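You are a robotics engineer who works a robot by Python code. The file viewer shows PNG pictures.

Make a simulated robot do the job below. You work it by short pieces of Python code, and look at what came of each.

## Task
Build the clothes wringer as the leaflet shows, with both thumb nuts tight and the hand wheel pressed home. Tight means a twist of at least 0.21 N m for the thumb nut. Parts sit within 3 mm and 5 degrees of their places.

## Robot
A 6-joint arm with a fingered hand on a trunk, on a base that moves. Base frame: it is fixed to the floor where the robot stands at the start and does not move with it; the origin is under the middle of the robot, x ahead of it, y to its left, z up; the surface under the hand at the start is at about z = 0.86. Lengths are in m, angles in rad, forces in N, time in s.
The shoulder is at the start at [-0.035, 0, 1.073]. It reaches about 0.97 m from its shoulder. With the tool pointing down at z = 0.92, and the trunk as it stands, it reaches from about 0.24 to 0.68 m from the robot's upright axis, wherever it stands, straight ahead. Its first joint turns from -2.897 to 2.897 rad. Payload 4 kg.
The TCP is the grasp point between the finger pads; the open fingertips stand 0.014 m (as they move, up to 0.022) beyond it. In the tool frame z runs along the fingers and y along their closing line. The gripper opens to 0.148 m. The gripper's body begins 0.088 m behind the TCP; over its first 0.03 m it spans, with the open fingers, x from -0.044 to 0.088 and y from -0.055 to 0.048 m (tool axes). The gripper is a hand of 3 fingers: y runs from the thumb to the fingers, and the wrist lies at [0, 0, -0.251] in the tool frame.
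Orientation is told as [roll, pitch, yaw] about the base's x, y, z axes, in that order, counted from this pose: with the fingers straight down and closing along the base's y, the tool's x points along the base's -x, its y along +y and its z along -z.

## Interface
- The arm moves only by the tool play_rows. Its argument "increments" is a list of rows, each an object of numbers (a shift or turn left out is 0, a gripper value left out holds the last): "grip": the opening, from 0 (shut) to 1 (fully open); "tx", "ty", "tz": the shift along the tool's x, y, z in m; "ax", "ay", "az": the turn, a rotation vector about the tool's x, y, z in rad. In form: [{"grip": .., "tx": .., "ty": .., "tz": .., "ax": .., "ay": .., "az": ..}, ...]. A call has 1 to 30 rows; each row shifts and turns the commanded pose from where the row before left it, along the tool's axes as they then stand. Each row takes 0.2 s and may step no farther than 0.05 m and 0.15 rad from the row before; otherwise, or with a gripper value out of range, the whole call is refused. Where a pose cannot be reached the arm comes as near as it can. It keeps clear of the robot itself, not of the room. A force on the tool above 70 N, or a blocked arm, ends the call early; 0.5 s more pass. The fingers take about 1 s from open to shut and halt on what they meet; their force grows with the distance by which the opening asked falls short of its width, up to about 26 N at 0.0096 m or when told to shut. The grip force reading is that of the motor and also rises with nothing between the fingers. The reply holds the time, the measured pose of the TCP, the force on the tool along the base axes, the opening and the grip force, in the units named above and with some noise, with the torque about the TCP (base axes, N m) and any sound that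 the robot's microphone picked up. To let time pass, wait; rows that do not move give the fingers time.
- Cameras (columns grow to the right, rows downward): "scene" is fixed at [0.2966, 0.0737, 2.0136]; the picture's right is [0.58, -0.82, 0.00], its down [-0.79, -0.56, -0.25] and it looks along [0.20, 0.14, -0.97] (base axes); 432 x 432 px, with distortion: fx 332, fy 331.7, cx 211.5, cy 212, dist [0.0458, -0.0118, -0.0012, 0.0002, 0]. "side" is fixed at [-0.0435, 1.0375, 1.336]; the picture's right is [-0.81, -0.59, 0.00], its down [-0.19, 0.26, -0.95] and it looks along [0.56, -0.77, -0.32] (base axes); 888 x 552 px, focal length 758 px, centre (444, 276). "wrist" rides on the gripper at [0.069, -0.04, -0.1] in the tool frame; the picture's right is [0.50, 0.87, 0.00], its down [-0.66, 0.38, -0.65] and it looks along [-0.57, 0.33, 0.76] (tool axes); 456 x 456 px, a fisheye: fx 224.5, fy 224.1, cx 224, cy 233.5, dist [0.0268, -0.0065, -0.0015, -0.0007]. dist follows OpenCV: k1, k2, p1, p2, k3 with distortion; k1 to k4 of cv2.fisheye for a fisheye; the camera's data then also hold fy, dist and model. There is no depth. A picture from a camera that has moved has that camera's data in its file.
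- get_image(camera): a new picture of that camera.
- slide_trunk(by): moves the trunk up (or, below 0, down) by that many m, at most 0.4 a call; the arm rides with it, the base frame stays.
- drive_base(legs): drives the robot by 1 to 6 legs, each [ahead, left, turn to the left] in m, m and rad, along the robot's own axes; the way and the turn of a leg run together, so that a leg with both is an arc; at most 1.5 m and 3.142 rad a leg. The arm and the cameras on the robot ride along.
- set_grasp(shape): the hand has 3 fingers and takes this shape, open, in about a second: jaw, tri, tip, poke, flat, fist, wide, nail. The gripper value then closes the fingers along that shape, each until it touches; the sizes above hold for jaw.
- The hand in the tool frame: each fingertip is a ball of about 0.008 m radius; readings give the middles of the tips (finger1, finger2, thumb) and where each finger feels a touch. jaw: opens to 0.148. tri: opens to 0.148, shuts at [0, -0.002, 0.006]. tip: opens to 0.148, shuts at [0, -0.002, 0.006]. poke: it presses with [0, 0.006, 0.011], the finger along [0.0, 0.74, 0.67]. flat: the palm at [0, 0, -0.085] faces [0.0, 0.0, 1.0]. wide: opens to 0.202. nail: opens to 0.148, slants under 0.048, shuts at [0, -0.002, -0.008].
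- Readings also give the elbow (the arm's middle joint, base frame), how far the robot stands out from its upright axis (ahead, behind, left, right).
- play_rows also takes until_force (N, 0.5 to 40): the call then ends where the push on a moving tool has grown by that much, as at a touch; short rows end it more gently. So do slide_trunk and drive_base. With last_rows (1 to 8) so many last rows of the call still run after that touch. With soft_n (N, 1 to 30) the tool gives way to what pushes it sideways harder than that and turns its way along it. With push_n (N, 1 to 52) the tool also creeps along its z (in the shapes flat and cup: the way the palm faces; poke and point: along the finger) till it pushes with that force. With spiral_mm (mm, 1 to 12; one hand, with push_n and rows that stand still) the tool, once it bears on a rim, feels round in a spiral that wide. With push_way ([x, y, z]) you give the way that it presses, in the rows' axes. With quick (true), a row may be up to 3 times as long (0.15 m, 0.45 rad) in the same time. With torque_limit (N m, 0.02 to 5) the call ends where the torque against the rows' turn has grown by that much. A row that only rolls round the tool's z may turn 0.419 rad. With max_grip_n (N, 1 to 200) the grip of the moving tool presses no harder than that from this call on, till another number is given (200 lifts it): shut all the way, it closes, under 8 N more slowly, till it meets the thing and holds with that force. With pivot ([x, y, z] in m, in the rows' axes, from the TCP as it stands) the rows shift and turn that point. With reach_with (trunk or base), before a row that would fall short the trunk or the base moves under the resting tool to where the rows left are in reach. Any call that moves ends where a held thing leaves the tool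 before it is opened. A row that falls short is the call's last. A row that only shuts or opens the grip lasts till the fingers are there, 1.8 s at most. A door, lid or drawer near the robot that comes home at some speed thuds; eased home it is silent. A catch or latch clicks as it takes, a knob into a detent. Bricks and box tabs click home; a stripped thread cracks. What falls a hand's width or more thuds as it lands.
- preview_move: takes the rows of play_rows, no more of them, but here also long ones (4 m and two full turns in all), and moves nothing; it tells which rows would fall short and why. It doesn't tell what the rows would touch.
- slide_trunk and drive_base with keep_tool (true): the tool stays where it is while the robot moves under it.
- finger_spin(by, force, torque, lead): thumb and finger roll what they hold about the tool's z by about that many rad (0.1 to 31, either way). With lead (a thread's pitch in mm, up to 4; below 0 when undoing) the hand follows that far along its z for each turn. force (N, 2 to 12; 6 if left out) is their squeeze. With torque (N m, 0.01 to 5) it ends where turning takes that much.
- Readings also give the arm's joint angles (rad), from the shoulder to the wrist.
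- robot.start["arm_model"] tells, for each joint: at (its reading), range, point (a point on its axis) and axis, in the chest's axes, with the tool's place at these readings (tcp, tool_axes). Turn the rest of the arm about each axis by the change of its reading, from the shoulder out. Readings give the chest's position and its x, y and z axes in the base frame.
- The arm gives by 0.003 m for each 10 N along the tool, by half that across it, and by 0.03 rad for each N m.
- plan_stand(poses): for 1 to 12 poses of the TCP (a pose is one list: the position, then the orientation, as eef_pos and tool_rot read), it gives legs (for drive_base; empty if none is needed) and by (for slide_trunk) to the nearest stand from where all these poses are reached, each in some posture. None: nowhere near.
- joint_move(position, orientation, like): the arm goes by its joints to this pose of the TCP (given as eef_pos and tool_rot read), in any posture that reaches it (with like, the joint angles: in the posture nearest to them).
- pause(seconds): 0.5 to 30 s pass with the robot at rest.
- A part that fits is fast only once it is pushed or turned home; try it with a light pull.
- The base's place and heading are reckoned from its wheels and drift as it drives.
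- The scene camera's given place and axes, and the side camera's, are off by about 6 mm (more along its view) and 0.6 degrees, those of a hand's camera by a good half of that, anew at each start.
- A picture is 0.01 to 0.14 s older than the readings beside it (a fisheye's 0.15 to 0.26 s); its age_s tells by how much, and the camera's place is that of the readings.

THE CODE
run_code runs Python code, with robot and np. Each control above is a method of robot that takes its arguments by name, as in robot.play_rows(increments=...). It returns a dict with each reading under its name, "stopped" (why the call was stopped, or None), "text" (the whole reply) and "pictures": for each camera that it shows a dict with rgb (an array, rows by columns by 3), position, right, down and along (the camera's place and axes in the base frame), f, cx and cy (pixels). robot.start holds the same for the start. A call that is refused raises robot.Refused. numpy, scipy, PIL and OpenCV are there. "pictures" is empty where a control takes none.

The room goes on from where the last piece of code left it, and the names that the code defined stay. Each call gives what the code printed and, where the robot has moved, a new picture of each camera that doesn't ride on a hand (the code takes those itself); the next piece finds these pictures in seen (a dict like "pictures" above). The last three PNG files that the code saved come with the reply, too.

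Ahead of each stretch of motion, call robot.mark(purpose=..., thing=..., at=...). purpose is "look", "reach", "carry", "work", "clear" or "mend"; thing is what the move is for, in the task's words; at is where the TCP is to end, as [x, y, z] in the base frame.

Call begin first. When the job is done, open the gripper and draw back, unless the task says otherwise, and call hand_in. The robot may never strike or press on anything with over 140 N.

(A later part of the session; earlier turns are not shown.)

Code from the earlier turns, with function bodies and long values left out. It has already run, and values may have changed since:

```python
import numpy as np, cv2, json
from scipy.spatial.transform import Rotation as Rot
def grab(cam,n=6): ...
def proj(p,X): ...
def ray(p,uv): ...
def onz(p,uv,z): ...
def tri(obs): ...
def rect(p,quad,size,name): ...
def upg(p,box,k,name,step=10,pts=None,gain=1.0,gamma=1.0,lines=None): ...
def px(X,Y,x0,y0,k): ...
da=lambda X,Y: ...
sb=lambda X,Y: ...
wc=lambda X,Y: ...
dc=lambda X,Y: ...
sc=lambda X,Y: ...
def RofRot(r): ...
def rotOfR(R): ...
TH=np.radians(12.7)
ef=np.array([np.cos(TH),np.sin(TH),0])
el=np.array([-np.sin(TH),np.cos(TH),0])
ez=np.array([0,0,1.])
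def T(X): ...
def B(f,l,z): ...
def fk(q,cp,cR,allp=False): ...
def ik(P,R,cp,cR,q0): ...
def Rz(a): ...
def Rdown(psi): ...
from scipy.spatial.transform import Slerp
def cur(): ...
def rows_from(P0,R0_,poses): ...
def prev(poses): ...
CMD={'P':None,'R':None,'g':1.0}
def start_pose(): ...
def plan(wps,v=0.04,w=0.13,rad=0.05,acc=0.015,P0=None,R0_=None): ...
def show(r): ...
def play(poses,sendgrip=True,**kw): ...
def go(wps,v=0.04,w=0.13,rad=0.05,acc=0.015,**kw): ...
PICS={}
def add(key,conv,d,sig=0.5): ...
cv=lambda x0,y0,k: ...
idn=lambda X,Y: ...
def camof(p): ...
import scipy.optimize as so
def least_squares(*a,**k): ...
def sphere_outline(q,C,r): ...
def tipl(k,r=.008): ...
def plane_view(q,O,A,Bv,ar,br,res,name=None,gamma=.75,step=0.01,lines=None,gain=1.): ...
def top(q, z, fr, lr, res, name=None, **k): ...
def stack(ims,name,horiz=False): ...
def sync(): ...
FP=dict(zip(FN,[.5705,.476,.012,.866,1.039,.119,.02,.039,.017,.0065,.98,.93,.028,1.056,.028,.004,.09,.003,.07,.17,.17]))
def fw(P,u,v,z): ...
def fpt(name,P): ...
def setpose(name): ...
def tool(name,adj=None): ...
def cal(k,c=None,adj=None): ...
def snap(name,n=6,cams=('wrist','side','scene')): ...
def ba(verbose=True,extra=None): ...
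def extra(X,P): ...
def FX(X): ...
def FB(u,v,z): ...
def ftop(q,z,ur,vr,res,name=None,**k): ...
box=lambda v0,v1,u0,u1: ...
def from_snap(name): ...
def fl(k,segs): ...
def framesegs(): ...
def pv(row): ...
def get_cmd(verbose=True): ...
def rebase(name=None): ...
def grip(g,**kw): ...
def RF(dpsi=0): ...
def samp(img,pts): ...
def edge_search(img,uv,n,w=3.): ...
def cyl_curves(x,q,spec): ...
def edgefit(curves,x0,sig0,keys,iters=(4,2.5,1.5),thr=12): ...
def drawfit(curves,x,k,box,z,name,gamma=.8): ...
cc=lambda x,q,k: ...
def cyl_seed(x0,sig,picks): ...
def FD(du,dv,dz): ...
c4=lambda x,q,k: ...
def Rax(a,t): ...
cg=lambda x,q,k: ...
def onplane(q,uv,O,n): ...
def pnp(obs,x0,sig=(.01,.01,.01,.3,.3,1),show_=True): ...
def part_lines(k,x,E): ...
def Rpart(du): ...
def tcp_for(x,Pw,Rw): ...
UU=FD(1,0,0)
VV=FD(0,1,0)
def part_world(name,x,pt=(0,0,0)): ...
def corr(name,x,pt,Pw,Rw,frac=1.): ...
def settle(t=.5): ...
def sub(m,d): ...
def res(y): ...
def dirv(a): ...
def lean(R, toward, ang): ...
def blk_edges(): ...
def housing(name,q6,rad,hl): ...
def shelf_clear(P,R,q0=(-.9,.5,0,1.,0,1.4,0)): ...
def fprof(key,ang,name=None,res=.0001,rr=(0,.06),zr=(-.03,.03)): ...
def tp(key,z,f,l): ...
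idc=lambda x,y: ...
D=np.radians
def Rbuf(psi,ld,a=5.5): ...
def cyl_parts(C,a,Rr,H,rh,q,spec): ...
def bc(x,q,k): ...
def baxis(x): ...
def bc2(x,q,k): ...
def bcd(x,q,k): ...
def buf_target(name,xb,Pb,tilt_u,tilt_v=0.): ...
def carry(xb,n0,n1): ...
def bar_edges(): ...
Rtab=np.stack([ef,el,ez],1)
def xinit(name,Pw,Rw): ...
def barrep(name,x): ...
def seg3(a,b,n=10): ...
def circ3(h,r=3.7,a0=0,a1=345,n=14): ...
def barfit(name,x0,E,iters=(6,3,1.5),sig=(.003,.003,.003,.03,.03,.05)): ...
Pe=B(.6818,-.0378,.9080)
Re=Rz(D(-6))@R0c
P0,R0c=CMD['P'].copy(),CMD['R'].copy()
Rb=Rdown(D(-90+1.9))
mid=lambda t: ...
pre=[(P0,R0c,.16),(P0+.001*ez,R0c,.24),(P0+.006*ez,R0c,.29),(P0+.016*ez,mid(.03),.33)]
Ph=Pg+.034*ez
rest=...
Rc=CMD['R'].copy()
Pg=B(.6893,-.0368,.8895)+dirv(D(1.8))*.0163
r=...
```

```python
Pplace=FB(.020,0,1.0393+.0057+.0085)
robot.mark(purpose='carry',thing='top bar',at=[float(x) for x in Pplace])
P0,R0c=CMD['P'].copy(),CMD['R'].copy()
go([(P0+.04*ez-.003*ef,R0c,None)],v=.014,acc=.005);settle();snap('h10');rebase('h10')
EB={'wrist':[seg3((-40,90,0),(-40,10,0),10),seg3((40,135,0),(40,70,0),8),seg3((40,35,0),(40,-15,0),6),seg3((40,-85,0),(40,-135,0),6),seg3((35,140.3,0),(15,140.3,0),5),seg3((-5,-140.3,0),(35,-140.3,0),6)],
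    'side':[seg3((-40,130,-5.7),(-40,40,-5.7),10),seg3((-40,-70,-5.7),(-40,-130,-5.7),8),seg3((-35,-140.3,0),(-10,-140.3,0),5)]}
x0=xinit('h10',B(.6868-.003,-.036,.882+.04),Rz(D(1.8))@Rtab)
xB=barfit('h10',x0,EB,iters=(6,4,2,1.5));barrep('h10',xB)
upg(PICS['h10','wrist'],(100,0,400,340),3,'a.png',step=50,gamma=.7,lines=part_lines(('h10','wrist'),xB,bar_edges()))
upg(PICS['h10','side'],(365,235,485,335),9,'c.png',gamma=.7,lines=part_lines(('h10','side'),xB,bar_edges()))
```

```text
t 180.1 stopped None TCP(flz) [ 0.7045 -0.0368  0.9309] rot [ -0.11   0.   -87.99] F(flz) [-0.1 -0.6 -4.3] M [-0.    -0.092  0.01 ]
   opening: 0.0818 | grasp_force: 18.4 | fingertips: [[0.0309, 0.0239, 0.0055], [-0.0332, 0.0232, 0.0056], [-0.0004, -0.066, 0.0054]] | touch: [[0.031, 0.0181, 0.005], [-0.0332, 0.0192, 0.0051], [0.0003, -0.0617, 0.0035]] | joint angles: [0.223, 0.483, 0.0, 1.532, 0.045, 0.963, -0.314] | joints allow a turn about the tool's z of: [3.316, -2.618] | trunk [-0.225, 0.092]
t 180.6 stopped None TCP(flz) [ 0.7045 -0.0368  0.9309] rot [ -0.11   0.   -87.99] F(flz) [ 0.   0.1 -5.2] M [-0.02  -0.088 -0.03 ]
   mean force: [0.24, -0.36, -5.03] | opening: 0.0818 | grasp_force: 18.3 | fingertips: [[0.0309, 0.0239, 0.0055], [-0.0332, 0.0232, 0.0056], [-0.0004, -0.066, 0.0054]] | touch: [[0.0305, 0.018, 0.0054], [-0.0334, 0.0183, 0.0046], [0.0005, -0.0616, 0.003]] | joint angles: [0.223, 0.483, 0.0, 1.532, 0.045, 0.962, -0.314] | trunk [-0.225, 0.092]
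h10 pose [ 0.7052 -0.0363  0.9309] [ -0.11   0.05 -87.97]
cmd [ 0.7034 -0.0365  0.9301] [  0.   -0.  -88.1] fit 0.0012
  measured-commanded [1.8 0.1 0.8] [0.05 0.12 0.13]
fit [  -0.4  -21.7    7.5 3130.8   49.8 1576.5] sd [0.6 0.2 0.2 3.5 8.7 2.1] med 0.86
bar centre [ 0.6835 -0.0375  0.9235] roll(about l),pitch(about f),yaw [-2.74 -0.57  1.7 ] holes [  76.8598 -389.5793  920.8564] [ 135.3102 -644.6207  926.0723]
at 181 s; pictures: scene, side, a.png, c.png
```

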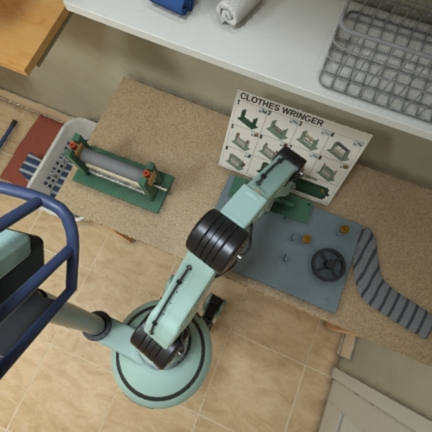

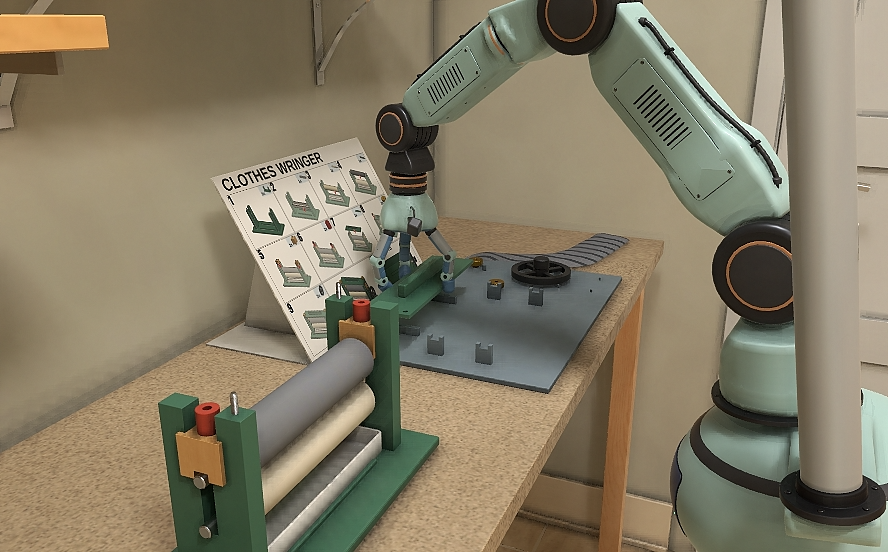

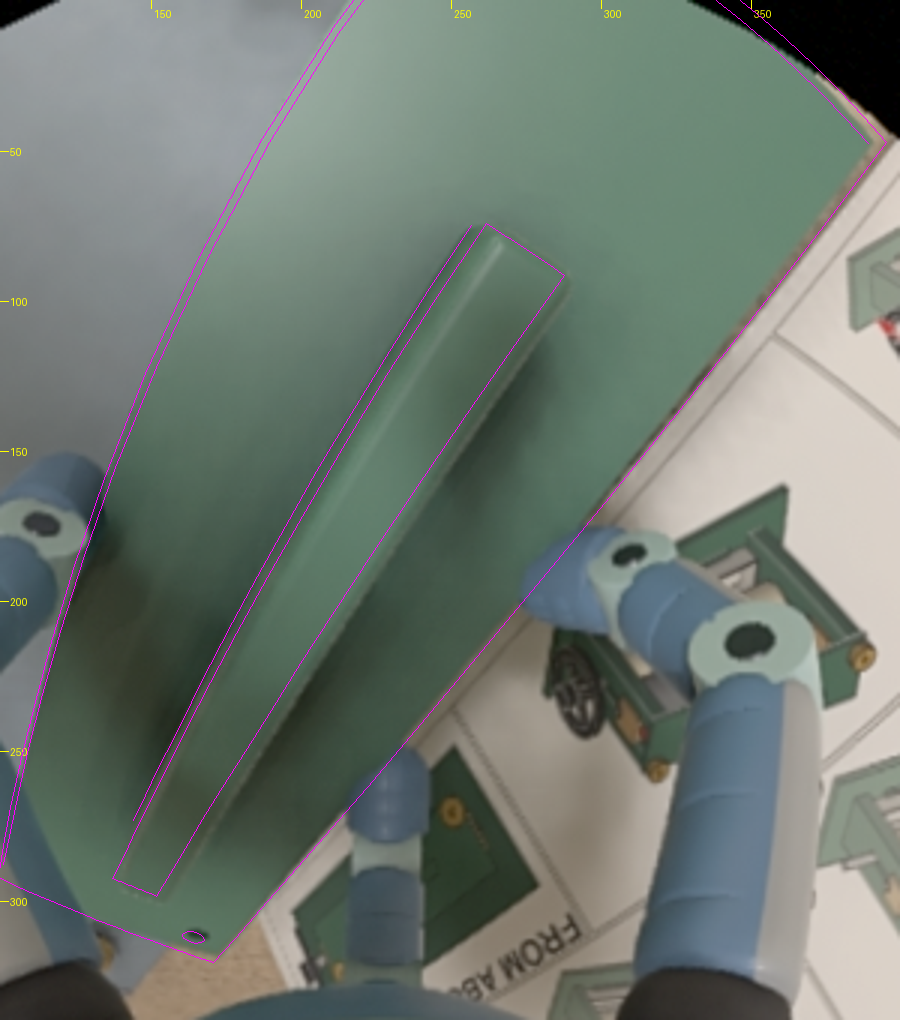

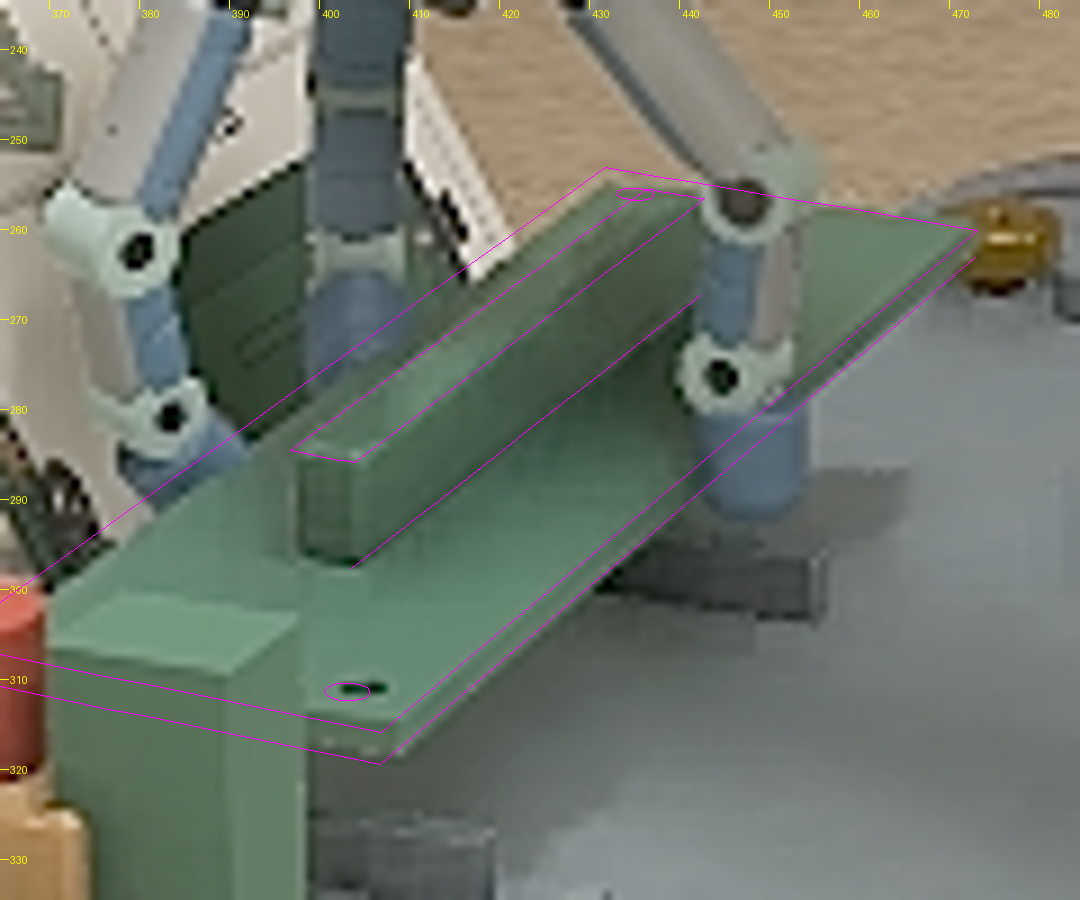

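```python
obs=[(('h10','wrist'),cv(100,0,3),{(40,140.3,0):(873,144),(28.1,-127.8,0):(196,936),(40,-140.3,0):(212,960),(-6,78.8,19.5):(500,243),(6,78.8,19.5):(571,287)}),
     (('h10','side'),cv(365,235,9),{(-28.1,127.8,0):(364,688),(-40,140.3,0):(398,722),(-40,140.3,-5.7):(399,756),(-40,-140.3,0):(975,231),(-6,78.8,19.5):(357,457),(6,78.8,19.5):(297,452),(-6,78.8,0):(357,565),(6,78.8,0):(298,562)})]
xB=pnp(obs,xB,sig=(.01,.01,.01,.3,.3,.3));barrep('h10',xB)
EB={'wrist':[seg3((-40,90,-5.7),(-40,20,-5.7),10),seg3((40,135,0),(40,60,0),8),seg3((40,15,0),(40,-15,0),6),seg3((40,-65,0),(40,-135,0),6),seg3((35,140.3,0),(22,140.3,0),5),seg3((10,-140.3,0),(35,-140.3,0),6)],
    'side':[seg3((-40,130,-5.7),(-40,40,-5.7),10),seg3((-40,-70,-5.7),(-40,-120,-5.7),8),seg3((40,80,0),(40,50,0),5)]}
xB2=barfit('h10',xB,EB,iters=(2,1.5,1.2),sig=(.001,.001,.001,.01,.01,.01));barrep('h10',xB2)
Rp=Rot.from_euler('xyz',xB2[3:]).as_matrix()
for pt in((.04,.032,0),(.04,-.032,0),(-.04,0,0)): print(pt,((xB2[:3]+Rp@np.array(pt))*1000).round(1))
upg(PICS['h10','wrist'],(100,0,400,340),3,'a.png',step=50,gamma=.7,lines=part_lines(('h10','wrist'),xB2,bar_edges()))
upg(PICS['h10','side'],(365,235,485,335),9,'c.png',gamma=.7,lines=part_lines(('h10','side'),xB2,bar_edges()))
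```

```text
pos [ -1.4 -21.2   7.5] deg [179.1  -1.1  90.2] sd [0.3 0.3 0.4] [0.2 0.7 0.2] 
 res [-0.1  0.4 -0.   0.1  1.6 -0.2 -2.5 -2.4 -0.8  0.  -1.5 -0.6 -1.5 -0.4
 -1.4 -0.5 -0.1 -2.2 -1.   0.3 -1.4  0.1 -0.4  0.2 -0.9 -0.3]
bar centre [ 0.684  -0.0385  0.9234] roll(about l),pitch(about f),yaw [ 1.19 -0.88  1.88] holes [  76.8601 -390.6938  922.0762] [ 136.3434 -645.5349  924.8166]
fit [  -1.3  -22.1    7.6 3135.9   28.9 1565.2] sd [0.4 0.1 0.1 2.2 5.6 1.5] med 0.44
bar centre [ 0.6831 -0.0384  0.9233] roll(about l),pitch(about f),yaw [-1.54 -0.28  2.35] holes [  74.9686 -390.8578  921.9517] [ 136.4304 -645.2291  924.6941]
(0.04, 0.032, 0) [30.9 17.7  6.6]
(0.04, -0.032, 0) [-33.1  18.    6.3]
(-0.04, 0, 0) [ -1.5 -62.1   8.8]
at 181 s; pictures: a.png, c.png
```

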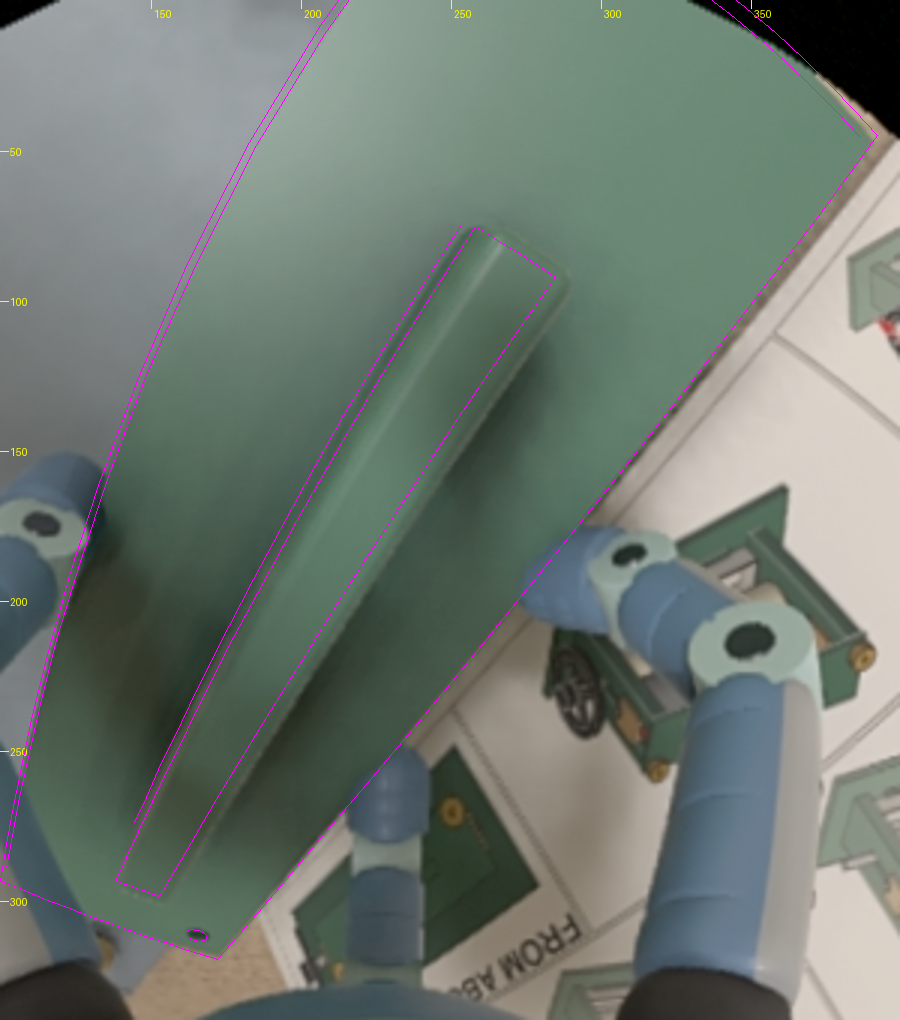

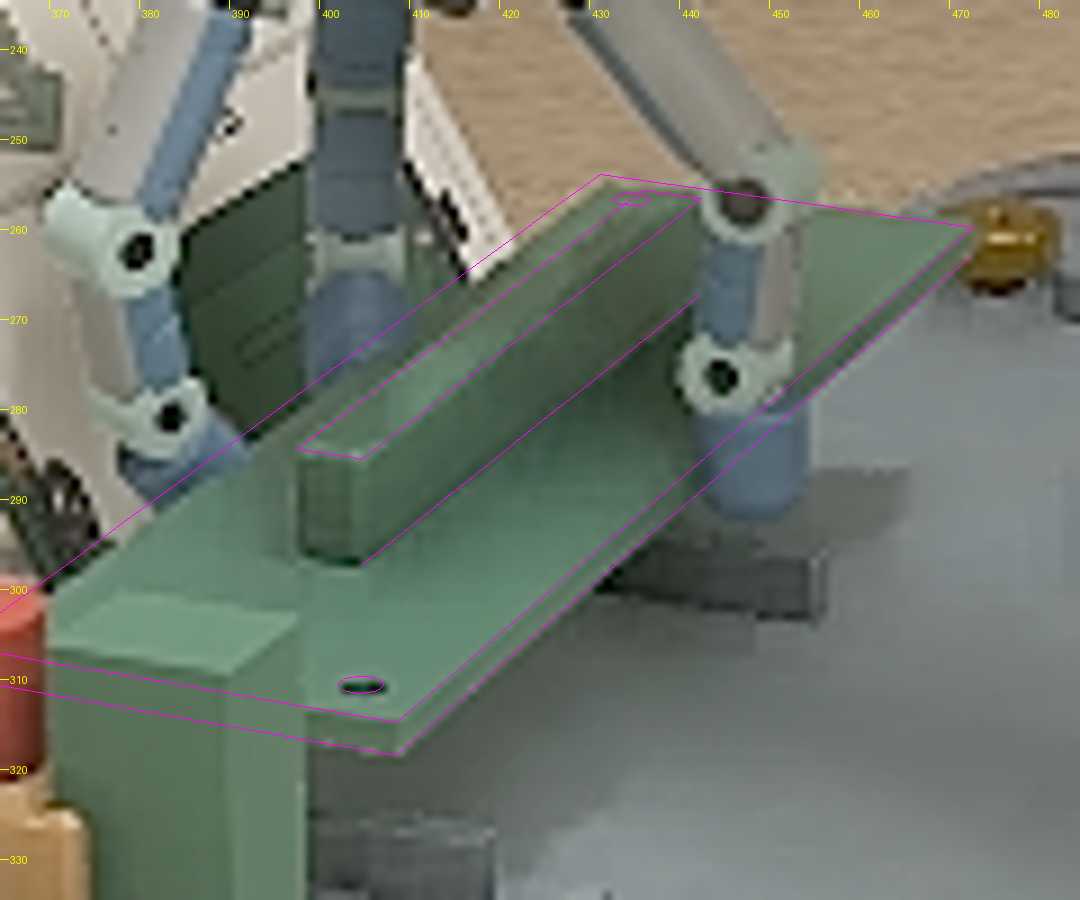

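```python
Pw,_=part_world('h10',xB2)
xB=xinit('h10',Pw+.0005*ef,Rtab@Rot.from_euler('xyz',D([-.6,2.2,2.1])).as_matrix())
RFr=np.stack([UU,VV,ez],1)
Pt,Rt=tcp_for(xB,FB(0,0,1.0576+.008+.0057),RFr)
print(T(Pt),np.degrees(rotOfR(Rz(-TH)@Rt)),shelf_clear(Pt+.03*ez,Rt))
P0,R0c=CMD['P'],CMD['R']
mid=lambda t:Slerp([0,1],Rot.from_matrix([R0c,Rt]))(t).as_matrix()
wps=[(B(.68,-.02,1.04),mid(.1),None),(B(.63,.10,1.112),mid(.4),None),(Pt+.033*ez-.02*el,Rt,None),(Pt+.018*ez,Rt,None),(Pt,Rt,None)]
pl=plan(wps,v=.035,acc=.006,rad=.05)
print(len(pl),[T(p[0]).round(3) for p in pl[3::2]])
play(pl,sendgrip=False);settle();snap('i1');rebase('i1');barrep('i1',xB)
upg(PICS['i1','wrist'],(100,0,400,340),3,'a.png',step=50,gamma=.7,lines=part_lines(('i1','wrist'),xB,bar_edges()))
upg(PICS['i1','side'],(140,260,410,440),4,'c.png',step=20,gamma=.7,lines=part_lines(('i1','side'),xB,bar_edges()))
```

```text
[0.5883 0.479  1.0797] [  2.0864   0.6535 -88.9771] (0.093, 0.0)
25 [array([ 0.693, -0.029,  0.978]), array([ 0.679, -0.014,  1.031]), array([0.658, 0.032, 1.071]), array([0.636, 0.089, 1.102]), array([0.624, 0.154, 1.112]), array([0.616, 0.222, 1.112]), array([0.608, 0.29 , 1.112]), array([0.6  , 0.359, 1.113]), array([0.592, 0.426, 1.113]), array([0.588, 0.471, 1.104]), array([0.588, 0.479, 1.083])]
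t 186.1 stopped None TCP(flz) [0.5911 0.4807 1.0772] rot [  1.78   0.52 -89.19] F(flz) [-0.1  0.3 -5. ] M [-0.023 -0.056  0.03 ]
   opening: 0.0806 | grasp_force: 18.2 | fingertips: [[0.0281, 0.0249, 0.0037], [-0.0303, 0.0253, 0.0049], [-0.0003, -0.0642, 0.005]] | touch: [[0.0284, 0.0196, 0.0041], [-0.03, 0.0203, 0.0049], [0.0008, -0.0609, 0.0029]] | joint angles: [-0.824, 0.41, 0.0, 1.288, -0.145, 1.3, 0.806] | joints allow a turn about the tool's z of: [2.094, -3.665] | trunk [-0.225, 0.092]
t 186.6 stopped None TCP(flz) [0.5911 0.4807 1.0772] rot [  1.78   0.52 -89.19] F(flz) [-1.2 -0.4 -4.3] M [ 0.018 -0.055 -0.01 ]
   mean force: [0.26, 0.22, -5.03] | opening: 0.0803 | grasp_force: 18.5 | fingertips: [[0.0273, 0.025, 0.0059], [-0.0311, 0.0256, 0.0053], [-0.0003, -0.0653, 0.0043]] | touch: [[0.0282, 0.0201, 0.0053], [-0.0302, 0.0201, 0.0048], [0.0007, -0.06, 0.0027]] | joint angles: [-0.824, 0.41, 0.0, 1.29, -0.145, 1.3, 0.806] | trunk [-0.225, 0.092]
i1 pose [0.5905 0.4794 1.0784] [  1.79   0.5  -89.16]
cmd [0.5883 0.4792 1.0792] [  2.09   0.67 -88.98] fit 0.0013
  measured-commanded [ 2.3  0.3 -0.8] [-0.18  0.29 -0.18]
bar centre [0.5692 0.4779 1.0701] roll(about l),pitch(about f),yaw [ 0.3  -0.16  0.9 ] holes [ -25.3525  128.3467 1069.9105] [  29.7301 -127.4961 1070.3236]
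at 187 s; pictures: scene, side, a.png, c.png
```

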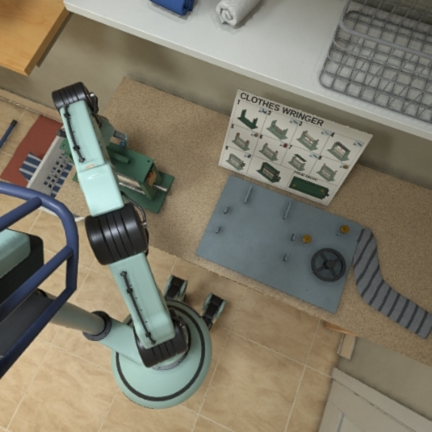

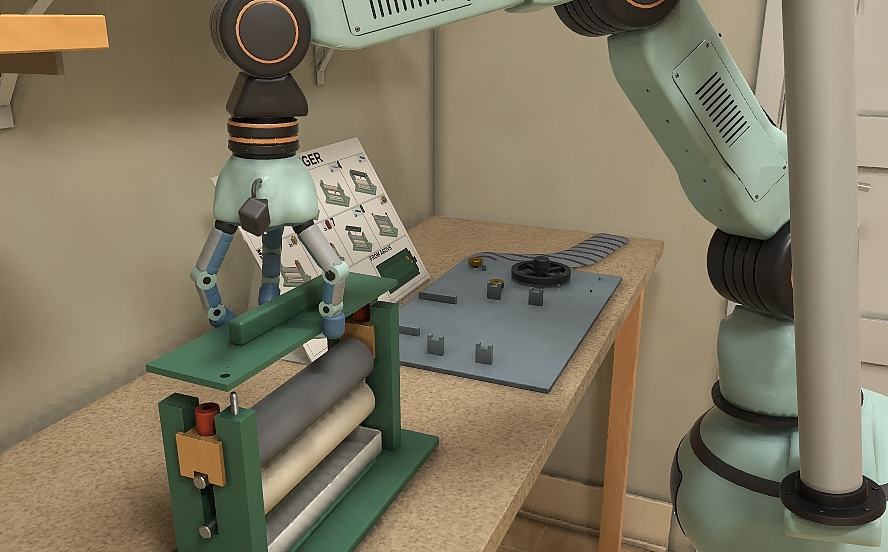

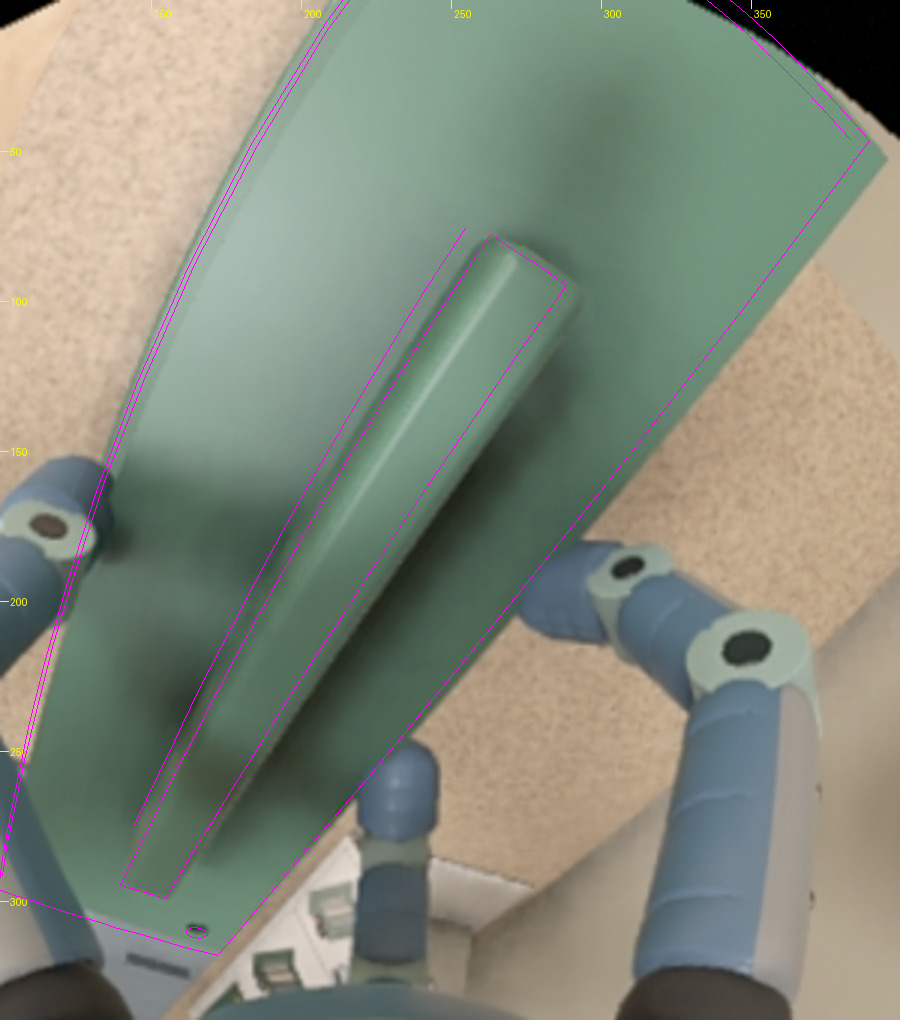

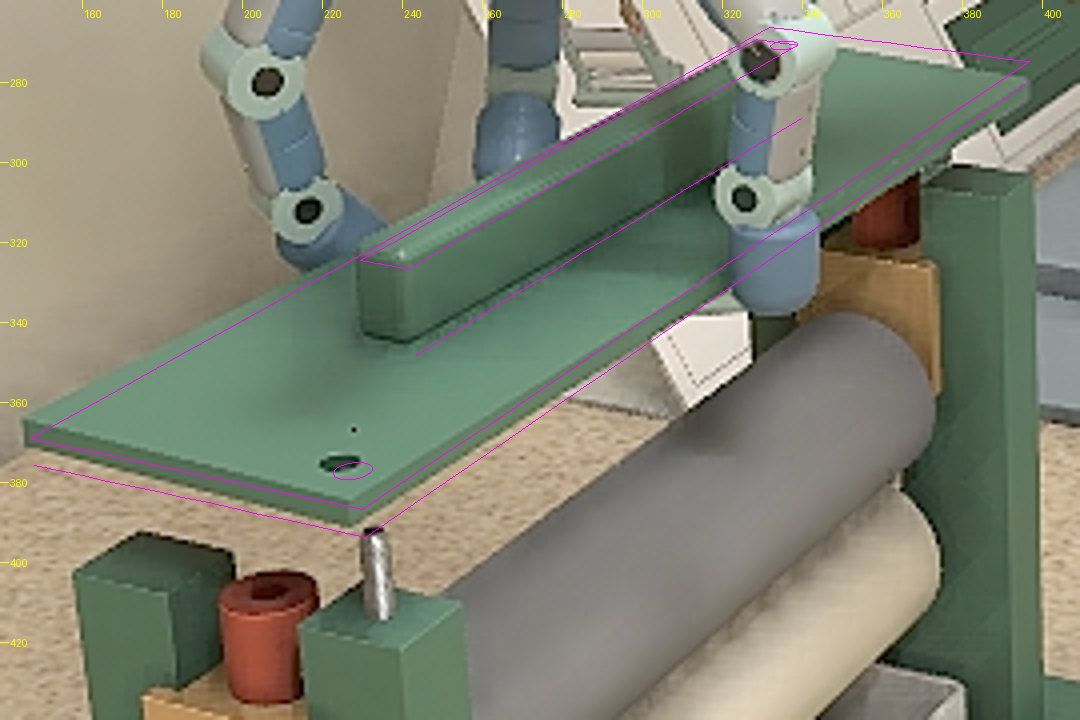

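```python
upg(PICS['i1','side'],(140,350,250,425),10,'a.png',gamma=.7)
upg(PICS['i1','side'],(325,260,410,320),12,'b.png',gamma=.7)
upg(PICS['i1','wrist'],(120,270,200,335),13,'c.png',gamma=.7)
```

```text
at 187 s; pictures: a.png, b.png, c.png
```

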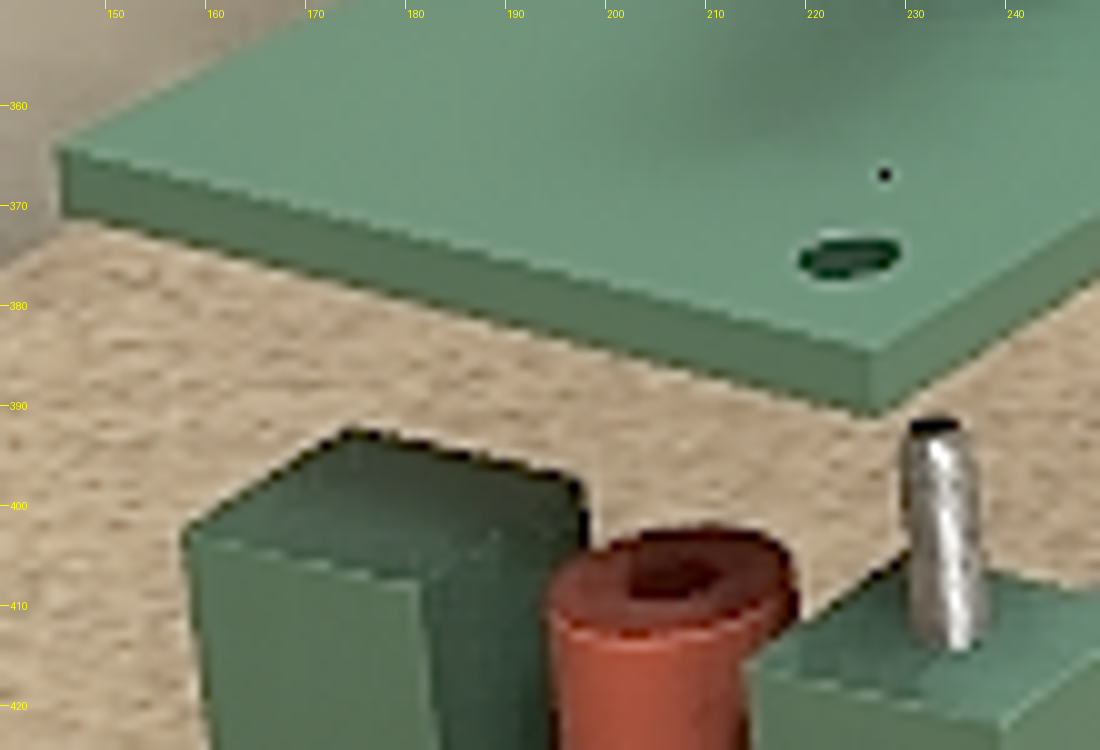

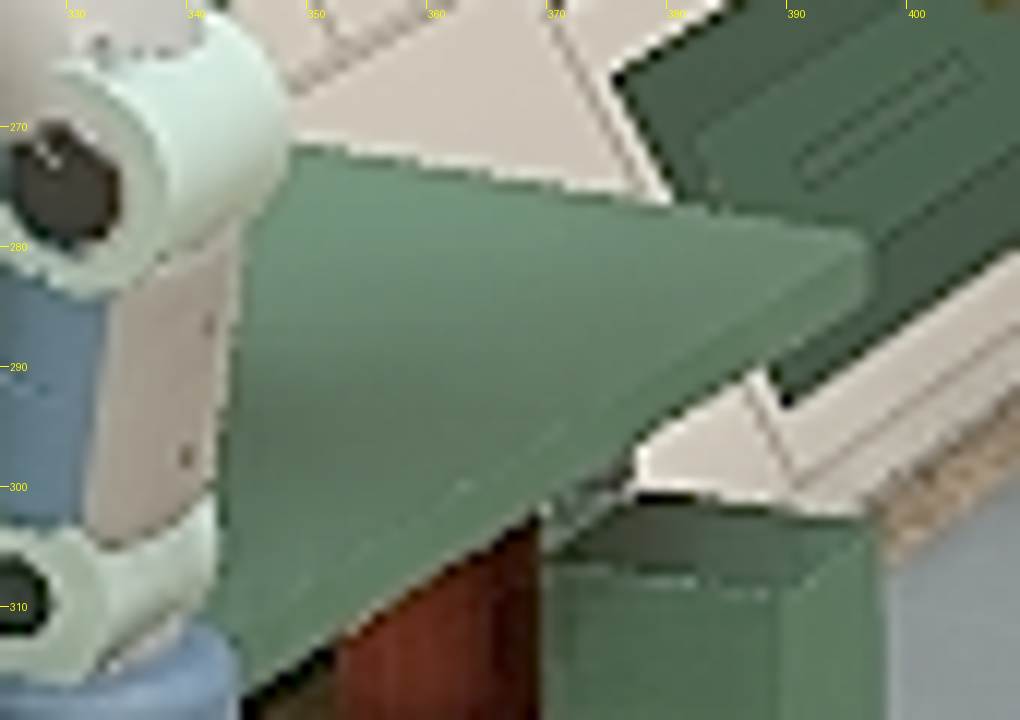

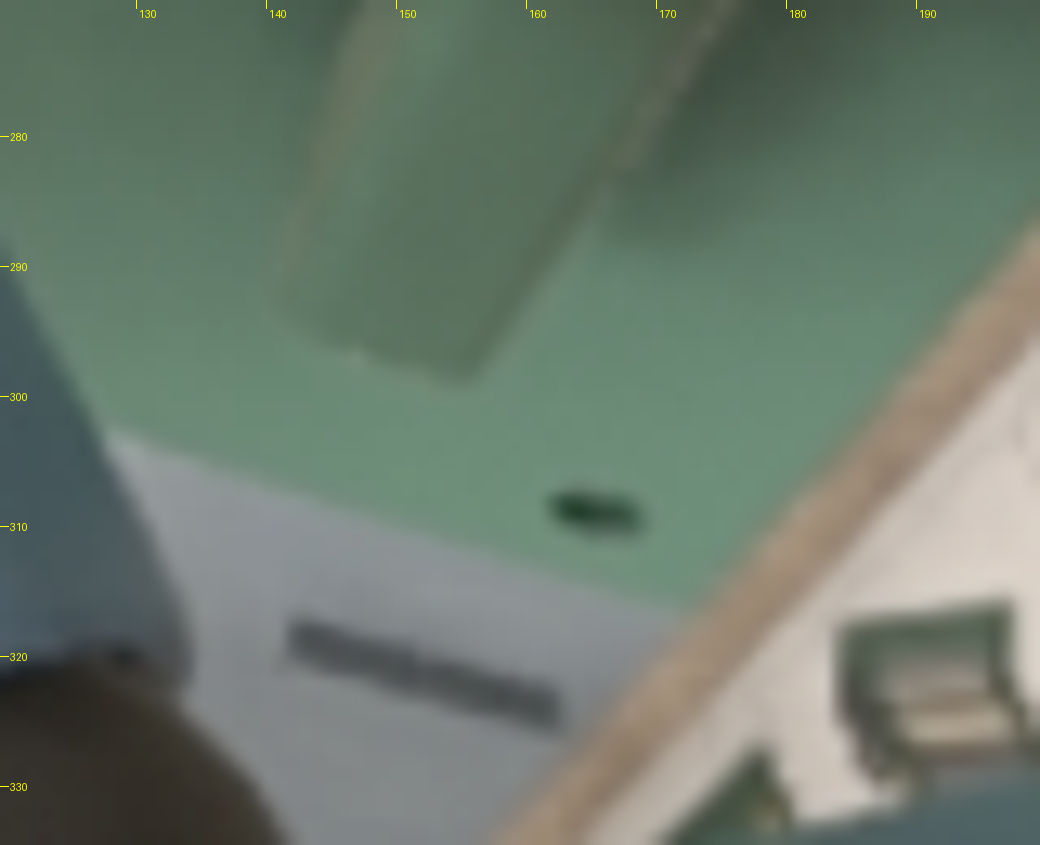

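```python
def barworld(name,x0,E,pts=(),iters=(3,2,1.3),dims0=(.040,.1403,.0057),sigd=(.0004,.0006,.0004),dfree=True):
    """x=(u,v,z,rx,ry,rz, w,L,th, 6 tool adj); E: cam-> list of functions of dims; pts: (cam,func,uv)"""
    def W(x,M): return FB(*x[:3])+M@(RFr@Rot.from_euler('xyz',x[3:6]).as_matrix()).T
    def cam(x,c): return cal((name,c),None,x[9:15]) if c=='wrist' else cal((name,c))
    x=np.r_[x0[:6],dims0,np.zeros(6)];xi=x.copy();sg=np.r_[[.005]*3,[.05]*3,sigd,[.0007]*3,[.0015]*3]
    for w in iters:
        M={}
        for c in E:
            q=cam(x,c);L=[]
            for f in E[c]:
                uv=proj(q,W(x,f(*x[6:9]*1000)));tg=np.gradient(uv,axis=0);tg/=np.linalg.norm(tg,axis=1)[:,None];n=np.stack([tg[:,1],-tg[:,0]],1)
                for i in range(len(uv)):
                    e,g=edge_search(PICS[name,c]['rgbf'],uv[i],n[i],w);L.append(np.r_[e,n[i],g>10])
            M[c]=np.array(L)
        def res(x):
            Q={c:cam(x,c) for c in('wrist','side')}
            o=[((proj(Q[c],W(x,np.concatenate([f(*x[6:9]*1000) for f in E[c]])))-M[c][:,:2])*M[c][:,2:4]).sum(1)*M[c][:,4]/.8 for c in E]
            o+=[(proj(Q[c],W(x,np.array([f(*x[6:9]*1000)])/1000))[0]-np.array(uv))/.4 for c,f,uv in pts]
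            return np.concatenate(o+[(x-xi)/sg])
        o=so.least_squares(res,x,loss='cauchy',f_scale=1.5,x_scale=sg);x=o.x
    C=np.linalg.inv(o.jac.T@o.jac);sd=np.sqrt(np.diag(C))
    print('centre',(x[:3]*1000).round(1),'pitch,roll,yaw',np.degrees(x[3:6]).round(2),'dims',(x[6:9]*1000).round(1),'adj',(x[9:]*1000).round(1),'med',np.median(np.abs(o.fun)).round(2),'sd',(sd[:3]*1000).round(1))
    if pts: print(' pts',(o.fun[-15-2*len(pts):-15]*.4).round(1))
    for s in(1,-1):
        h=FX(W(x,np.array([[-s*FP['sf'],s*.1278,-x[8]]]))[0]);print(' hole-stud',((h-np.array([-s*FP['sf'],s*.1278,FP['zst']]))*1000).round(1))
    lines={c:[proj(cam(x,c),W(x,f(*x[6:9]*1000))) for f in E[c]] for c in E}
    return x,lines
EW={'side':[lambda w,L,t:seg3((w,L-4,0),(w,70,0),12),lambda w,L,t:seg3((w-3,L,-t),(-w+3,L,-t),12),lambda w,L,t:seg3((w-3,L,0),(-w+3,L,0),12),lambda w,L,t:seg3((-w,L-3,-t),(-w,40,-t),12),lambda w,L,t:seg3((-w,-40,-t),(-w,-120,-t),8),lambda w,L,t:seg3((12,-L,0),(-18,-L,0),6),lambda w,L,t:circ3((-28.1,127.8,0),3.7)],
    'wrist':[lambda w,L,t:seg3((-w,100,-t),(-w,15,-t),12),lambda w,L,t:seg3((w,L-4,0),(w,55,0),10),lambda w,L,t:seg3((w,10,0),(w,-15,0),6),lambda w,L,t:seg3((w,-70,0),(w,-L+4,0),6),lambda w,L,t:seg3((w-2,L,0),(w-12,L,0),4),lambda w,L,t:seg3((0,-L,0),(w-3,-L,0),8)]}
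ca,cb,cc=cv(140,350,10),cv(325,260,12),cv(120,270,13)
pts=[('side',lambda w,L,t:(w,L,0),ca(54,148)),('side',lambda w,L,t:(-w,L,0),ca(873,351)),('side',lambda w,L,t:(-w,L,-t),ca(877,418)),('side',lambda w,L,t:(-28.1,127.8,0),ca(850,258)),('side',lambda w,L,t:(-w,-L,0),cb(868,233)),
     ('wrist',lambda w,L,t:(28.1,-127.8,0),cc(596,513)),('wrist',lambda w,L,t:(w,-L,0),cc(690,611)),('wrist',lambda w,L,t:(w,L,0),cv(100,0,3)(889,158))]
xw,ln=barworld('i1',np.array([.003,.0,1.070,.02,0,-.01]),EW,pts,iters=(.3,2.5,1.5,1.2))
upg(PICS['i1','side'],(140,260,410,440),4,'c.png',step=20,gamma=.7,lines=ln['side'],pts=proj(cal(('i1','side')),[FB(-FP['sf'],.1278,FP['zst'])]))
upg(PICS['i1','wrist'],(100,0,400,340),3,'a.png',step=50,gamma=.7,lines=ln['wrist'])
print(proj(cal(('i1','side')),[FB(-FP['sf'],.1278,FP['zst']),FB(-FP['sf'],.1278,FP['zt'])]),ca(932,426),ca(952,640))
```

```text
centre [   3.6    0.1 1069.4] pitch,roll,yaw [ 1.01 -1.16 -0.88] dims [ 40.  139.8   5.8] adj [-0.  -0.3  0.4 -0.   0.7  1.1] med 0.11 sd [0.5 0.6 0.3]
 pts [-0.2 -0.   0.1  0.   0.2  0.3  0.  -0.1 -0.   0.3  0.1  0.1 -0.2  0.1
  0.   0.2]
 hole-stud [5.8 0.7 7.7]
 hole-stud [ 1.7 -0.2  4.4]
[[232.6178 391.9991]
 [234.7494 413.103 ]] (232.7, 392.1) (234.7, 413.5)
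at 187 s; pictures: c.png, a.png
```

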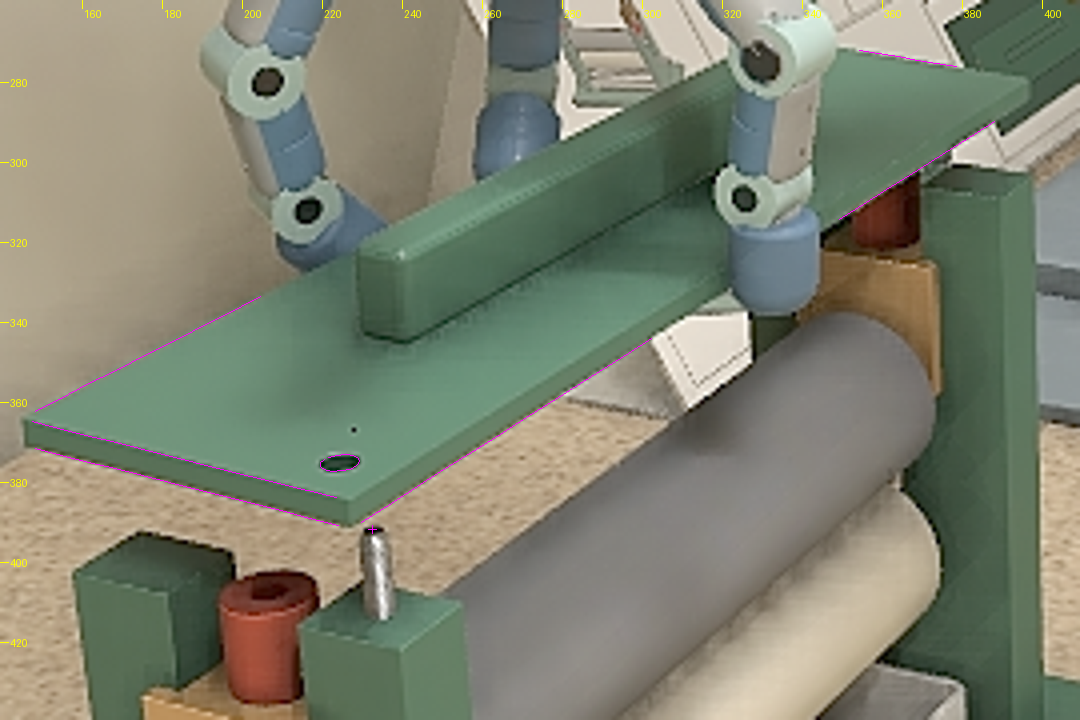

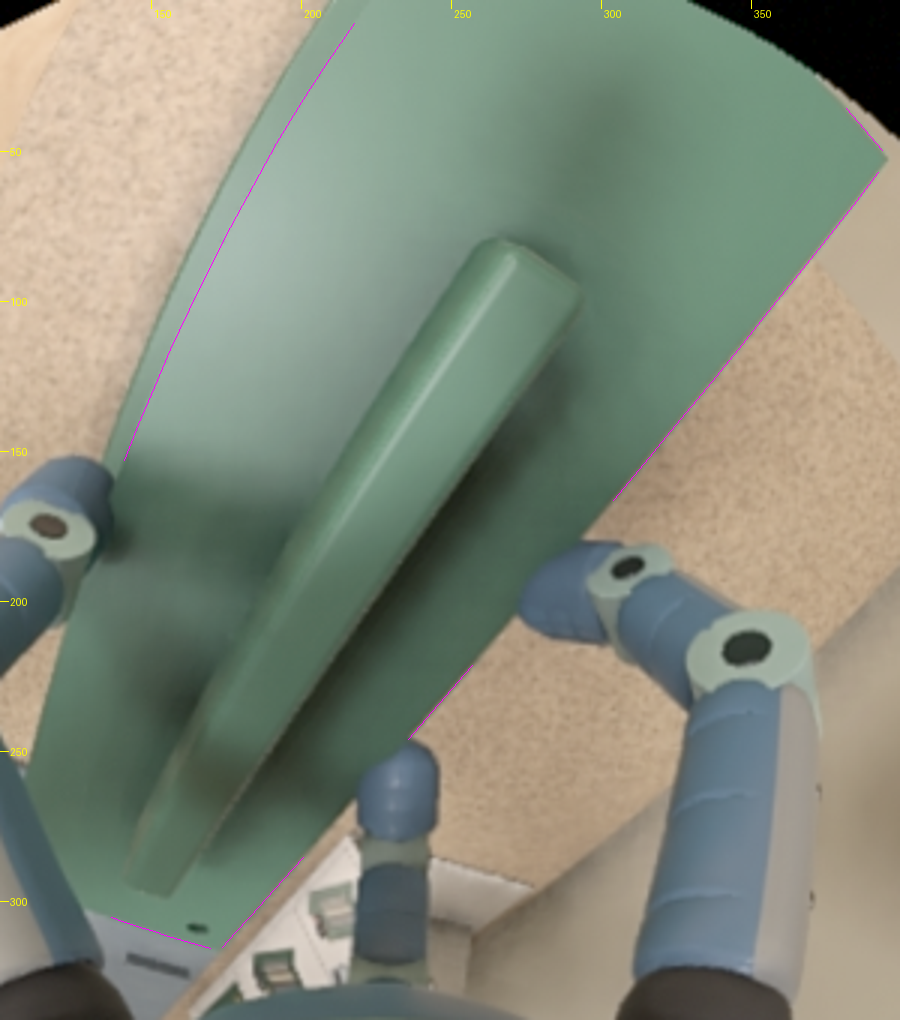

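```python
def bar_cmd(name,xw,zc,off,frac=1.):
    Pm,Rm=tool(name);Rb_=RFr@Rot.from_euler('xyz',xw[3:6]).as_matrix()
    dR=Rot.from_rotvec(frac*Rot.from_matrix(RFr@Rb_.T).as_rotvec()).as_matrix()
    Pd=FB(0,0,zc)+dR@(Pm-FB(*xw[:3]))
    return Pd-off,dR@CMD['R']
Pt,Rt=bar_cmd('i1',xw,1.0576+.003+.0058,FD(.0010,.0002,-.0005))
print(T(Pt-CMD['P'])*1000)
P0,R0c=CMD['P'].copy(),CMD['R'].copy()
sl=Slerp([0,1],Rot.from_matrix([R0c,Rt]))
play([(P0+(Pt-P0)*t,sl(t).as_matrix(),None) for t in(.3,.7,1.)],sendgrip=False);settle();snap('i2');rebase('i2')
def carryw(xw,n0,n1):
    P0_,R0_=tool(n0);P1,R1=tool(n1);dR=R1@R0_.T
    return np.r_[FX(P1+dR@(FB(*xw[:3])-P0_)),Rot.from_matrix(RFr.T@dR@RFr@Rot.from_euler('xyz',xw[3:6]).as_matrix()).as_euler('xyz')]
x0=carryw(xw,'i1','i2');print('rigid',x0[:3]*1000,np.degrees(x0[3:]))
EW['wrist']=EW['wrist'][1:]+[lambda w,L,t:circ3((28.1,-127.8,0),3.7,n=8)]
xw2,ln=barworld('i2',x0,EW,(),iters=(4,2.5,1.5,1.2),dims0=xw[6:9],sigd=(.0001,.0001,.0001))
upg(PICS['i2','side'],(140,260,410,440),4,'c.png',step=20,gamma=.7,lines=ln['side'])
upg(PICS['i2','wrist'],(100,0,400,340),3,'a.png',step=50,gamma=.7,lines=ln['wrist'])
upg(PICS['i2','side'],(200,365,255,420),16,'b.png',gamma=.7,pts=proj(cal(('i2','side')),[FB(-FP['sf'],.1278,z) for z in (FP['zst'],xw2[2])]))
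```

```text
[-2.1962  0.2889 -3.7757]
t 187.5 stopped None TCP(flz) [0.5876 0.4795 1.0741] rot [  1.03  -0.17 -88.22] F(flz) [ 0.  -0.4 -4.9] M [-0.008 -0.08   0.04 ]
   opening: 0.0803 | grasp_force: 18.1 | fingertips: [[0.0273, 0.025, 0.0059], [-0.0311, 0.0256, 0.0053], [-0.0003, -0.0653, 0.0043]] | touch: [[0.0284, 0.0203, 0.0039], [-0.0317, 0.0206, 0.0056], [-0.0006, -0.0607, 0.0033]] | joint angles: [-0.827, 0.419, 0.0, 1.288, -0.145, 1.311, 0.794] | joints allow a turn about the tool's z of: [2.094, -3.665] | trunk [-0.225, 0.092]
t 188.0 stopped None TCP(flz) [0.5876 0.4792 1.074 ] rot [  1.03  -0.23 -88.22] F(flz) [ 0.2  0.5 -4.7] M [-0.012 -0.1   -0.01 ]
   mean force: [-0.24, 0.09, -4.83] | opening: 0.0803 | grasp_force: 18.0 | fingertips: [[0.0273, 0.025, 0.0059], [-0.0314, 0.0245, 0.0051], [-0.0003, -0.0653, 0.0043]] | touch: [[0.0282, 0.0201, 0.0047], [-0.0309, 0.0193, 0.0049], [-0.0003, -0.0602, 0.0033]] | joint angles: [-0.827, 0.419, 0.0, 1.288, -0.145, 1.312, 0.794] | trunk [-0.225, 0.092]
i2 pose [0.5875 0.4787 1.0739] [  1.08  -0.25 -88.27]
cmd [0.5862 0.4796 1.0754] [  0.92  -0.32 -88.12] fit 0.0013
  measured-commanded [ 1.3 -0.9 -1.5] [ 0.07 -0.16 -0.15]
rigid [   0.4713   -0.9413 1065.2   ] [ 0.2527 -0.4515  0.0233]
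centre [  -0.9    1.  1065.4] pitch,roll,yaw [ 0.26 -0.28  0.15] dims [ 40.  139.8   5.8] adj [-0.2 -0.8  1.2  0.1 -0.1 -0.1] med 0.13 sd [0.6 0.7 0.4]
 hole-stud [-1.   1.   2.5]
 hole-stud [-0.7  1.1  1.6]
at 188 s; pictures: scene, side, c.png, a.png, b.png
```

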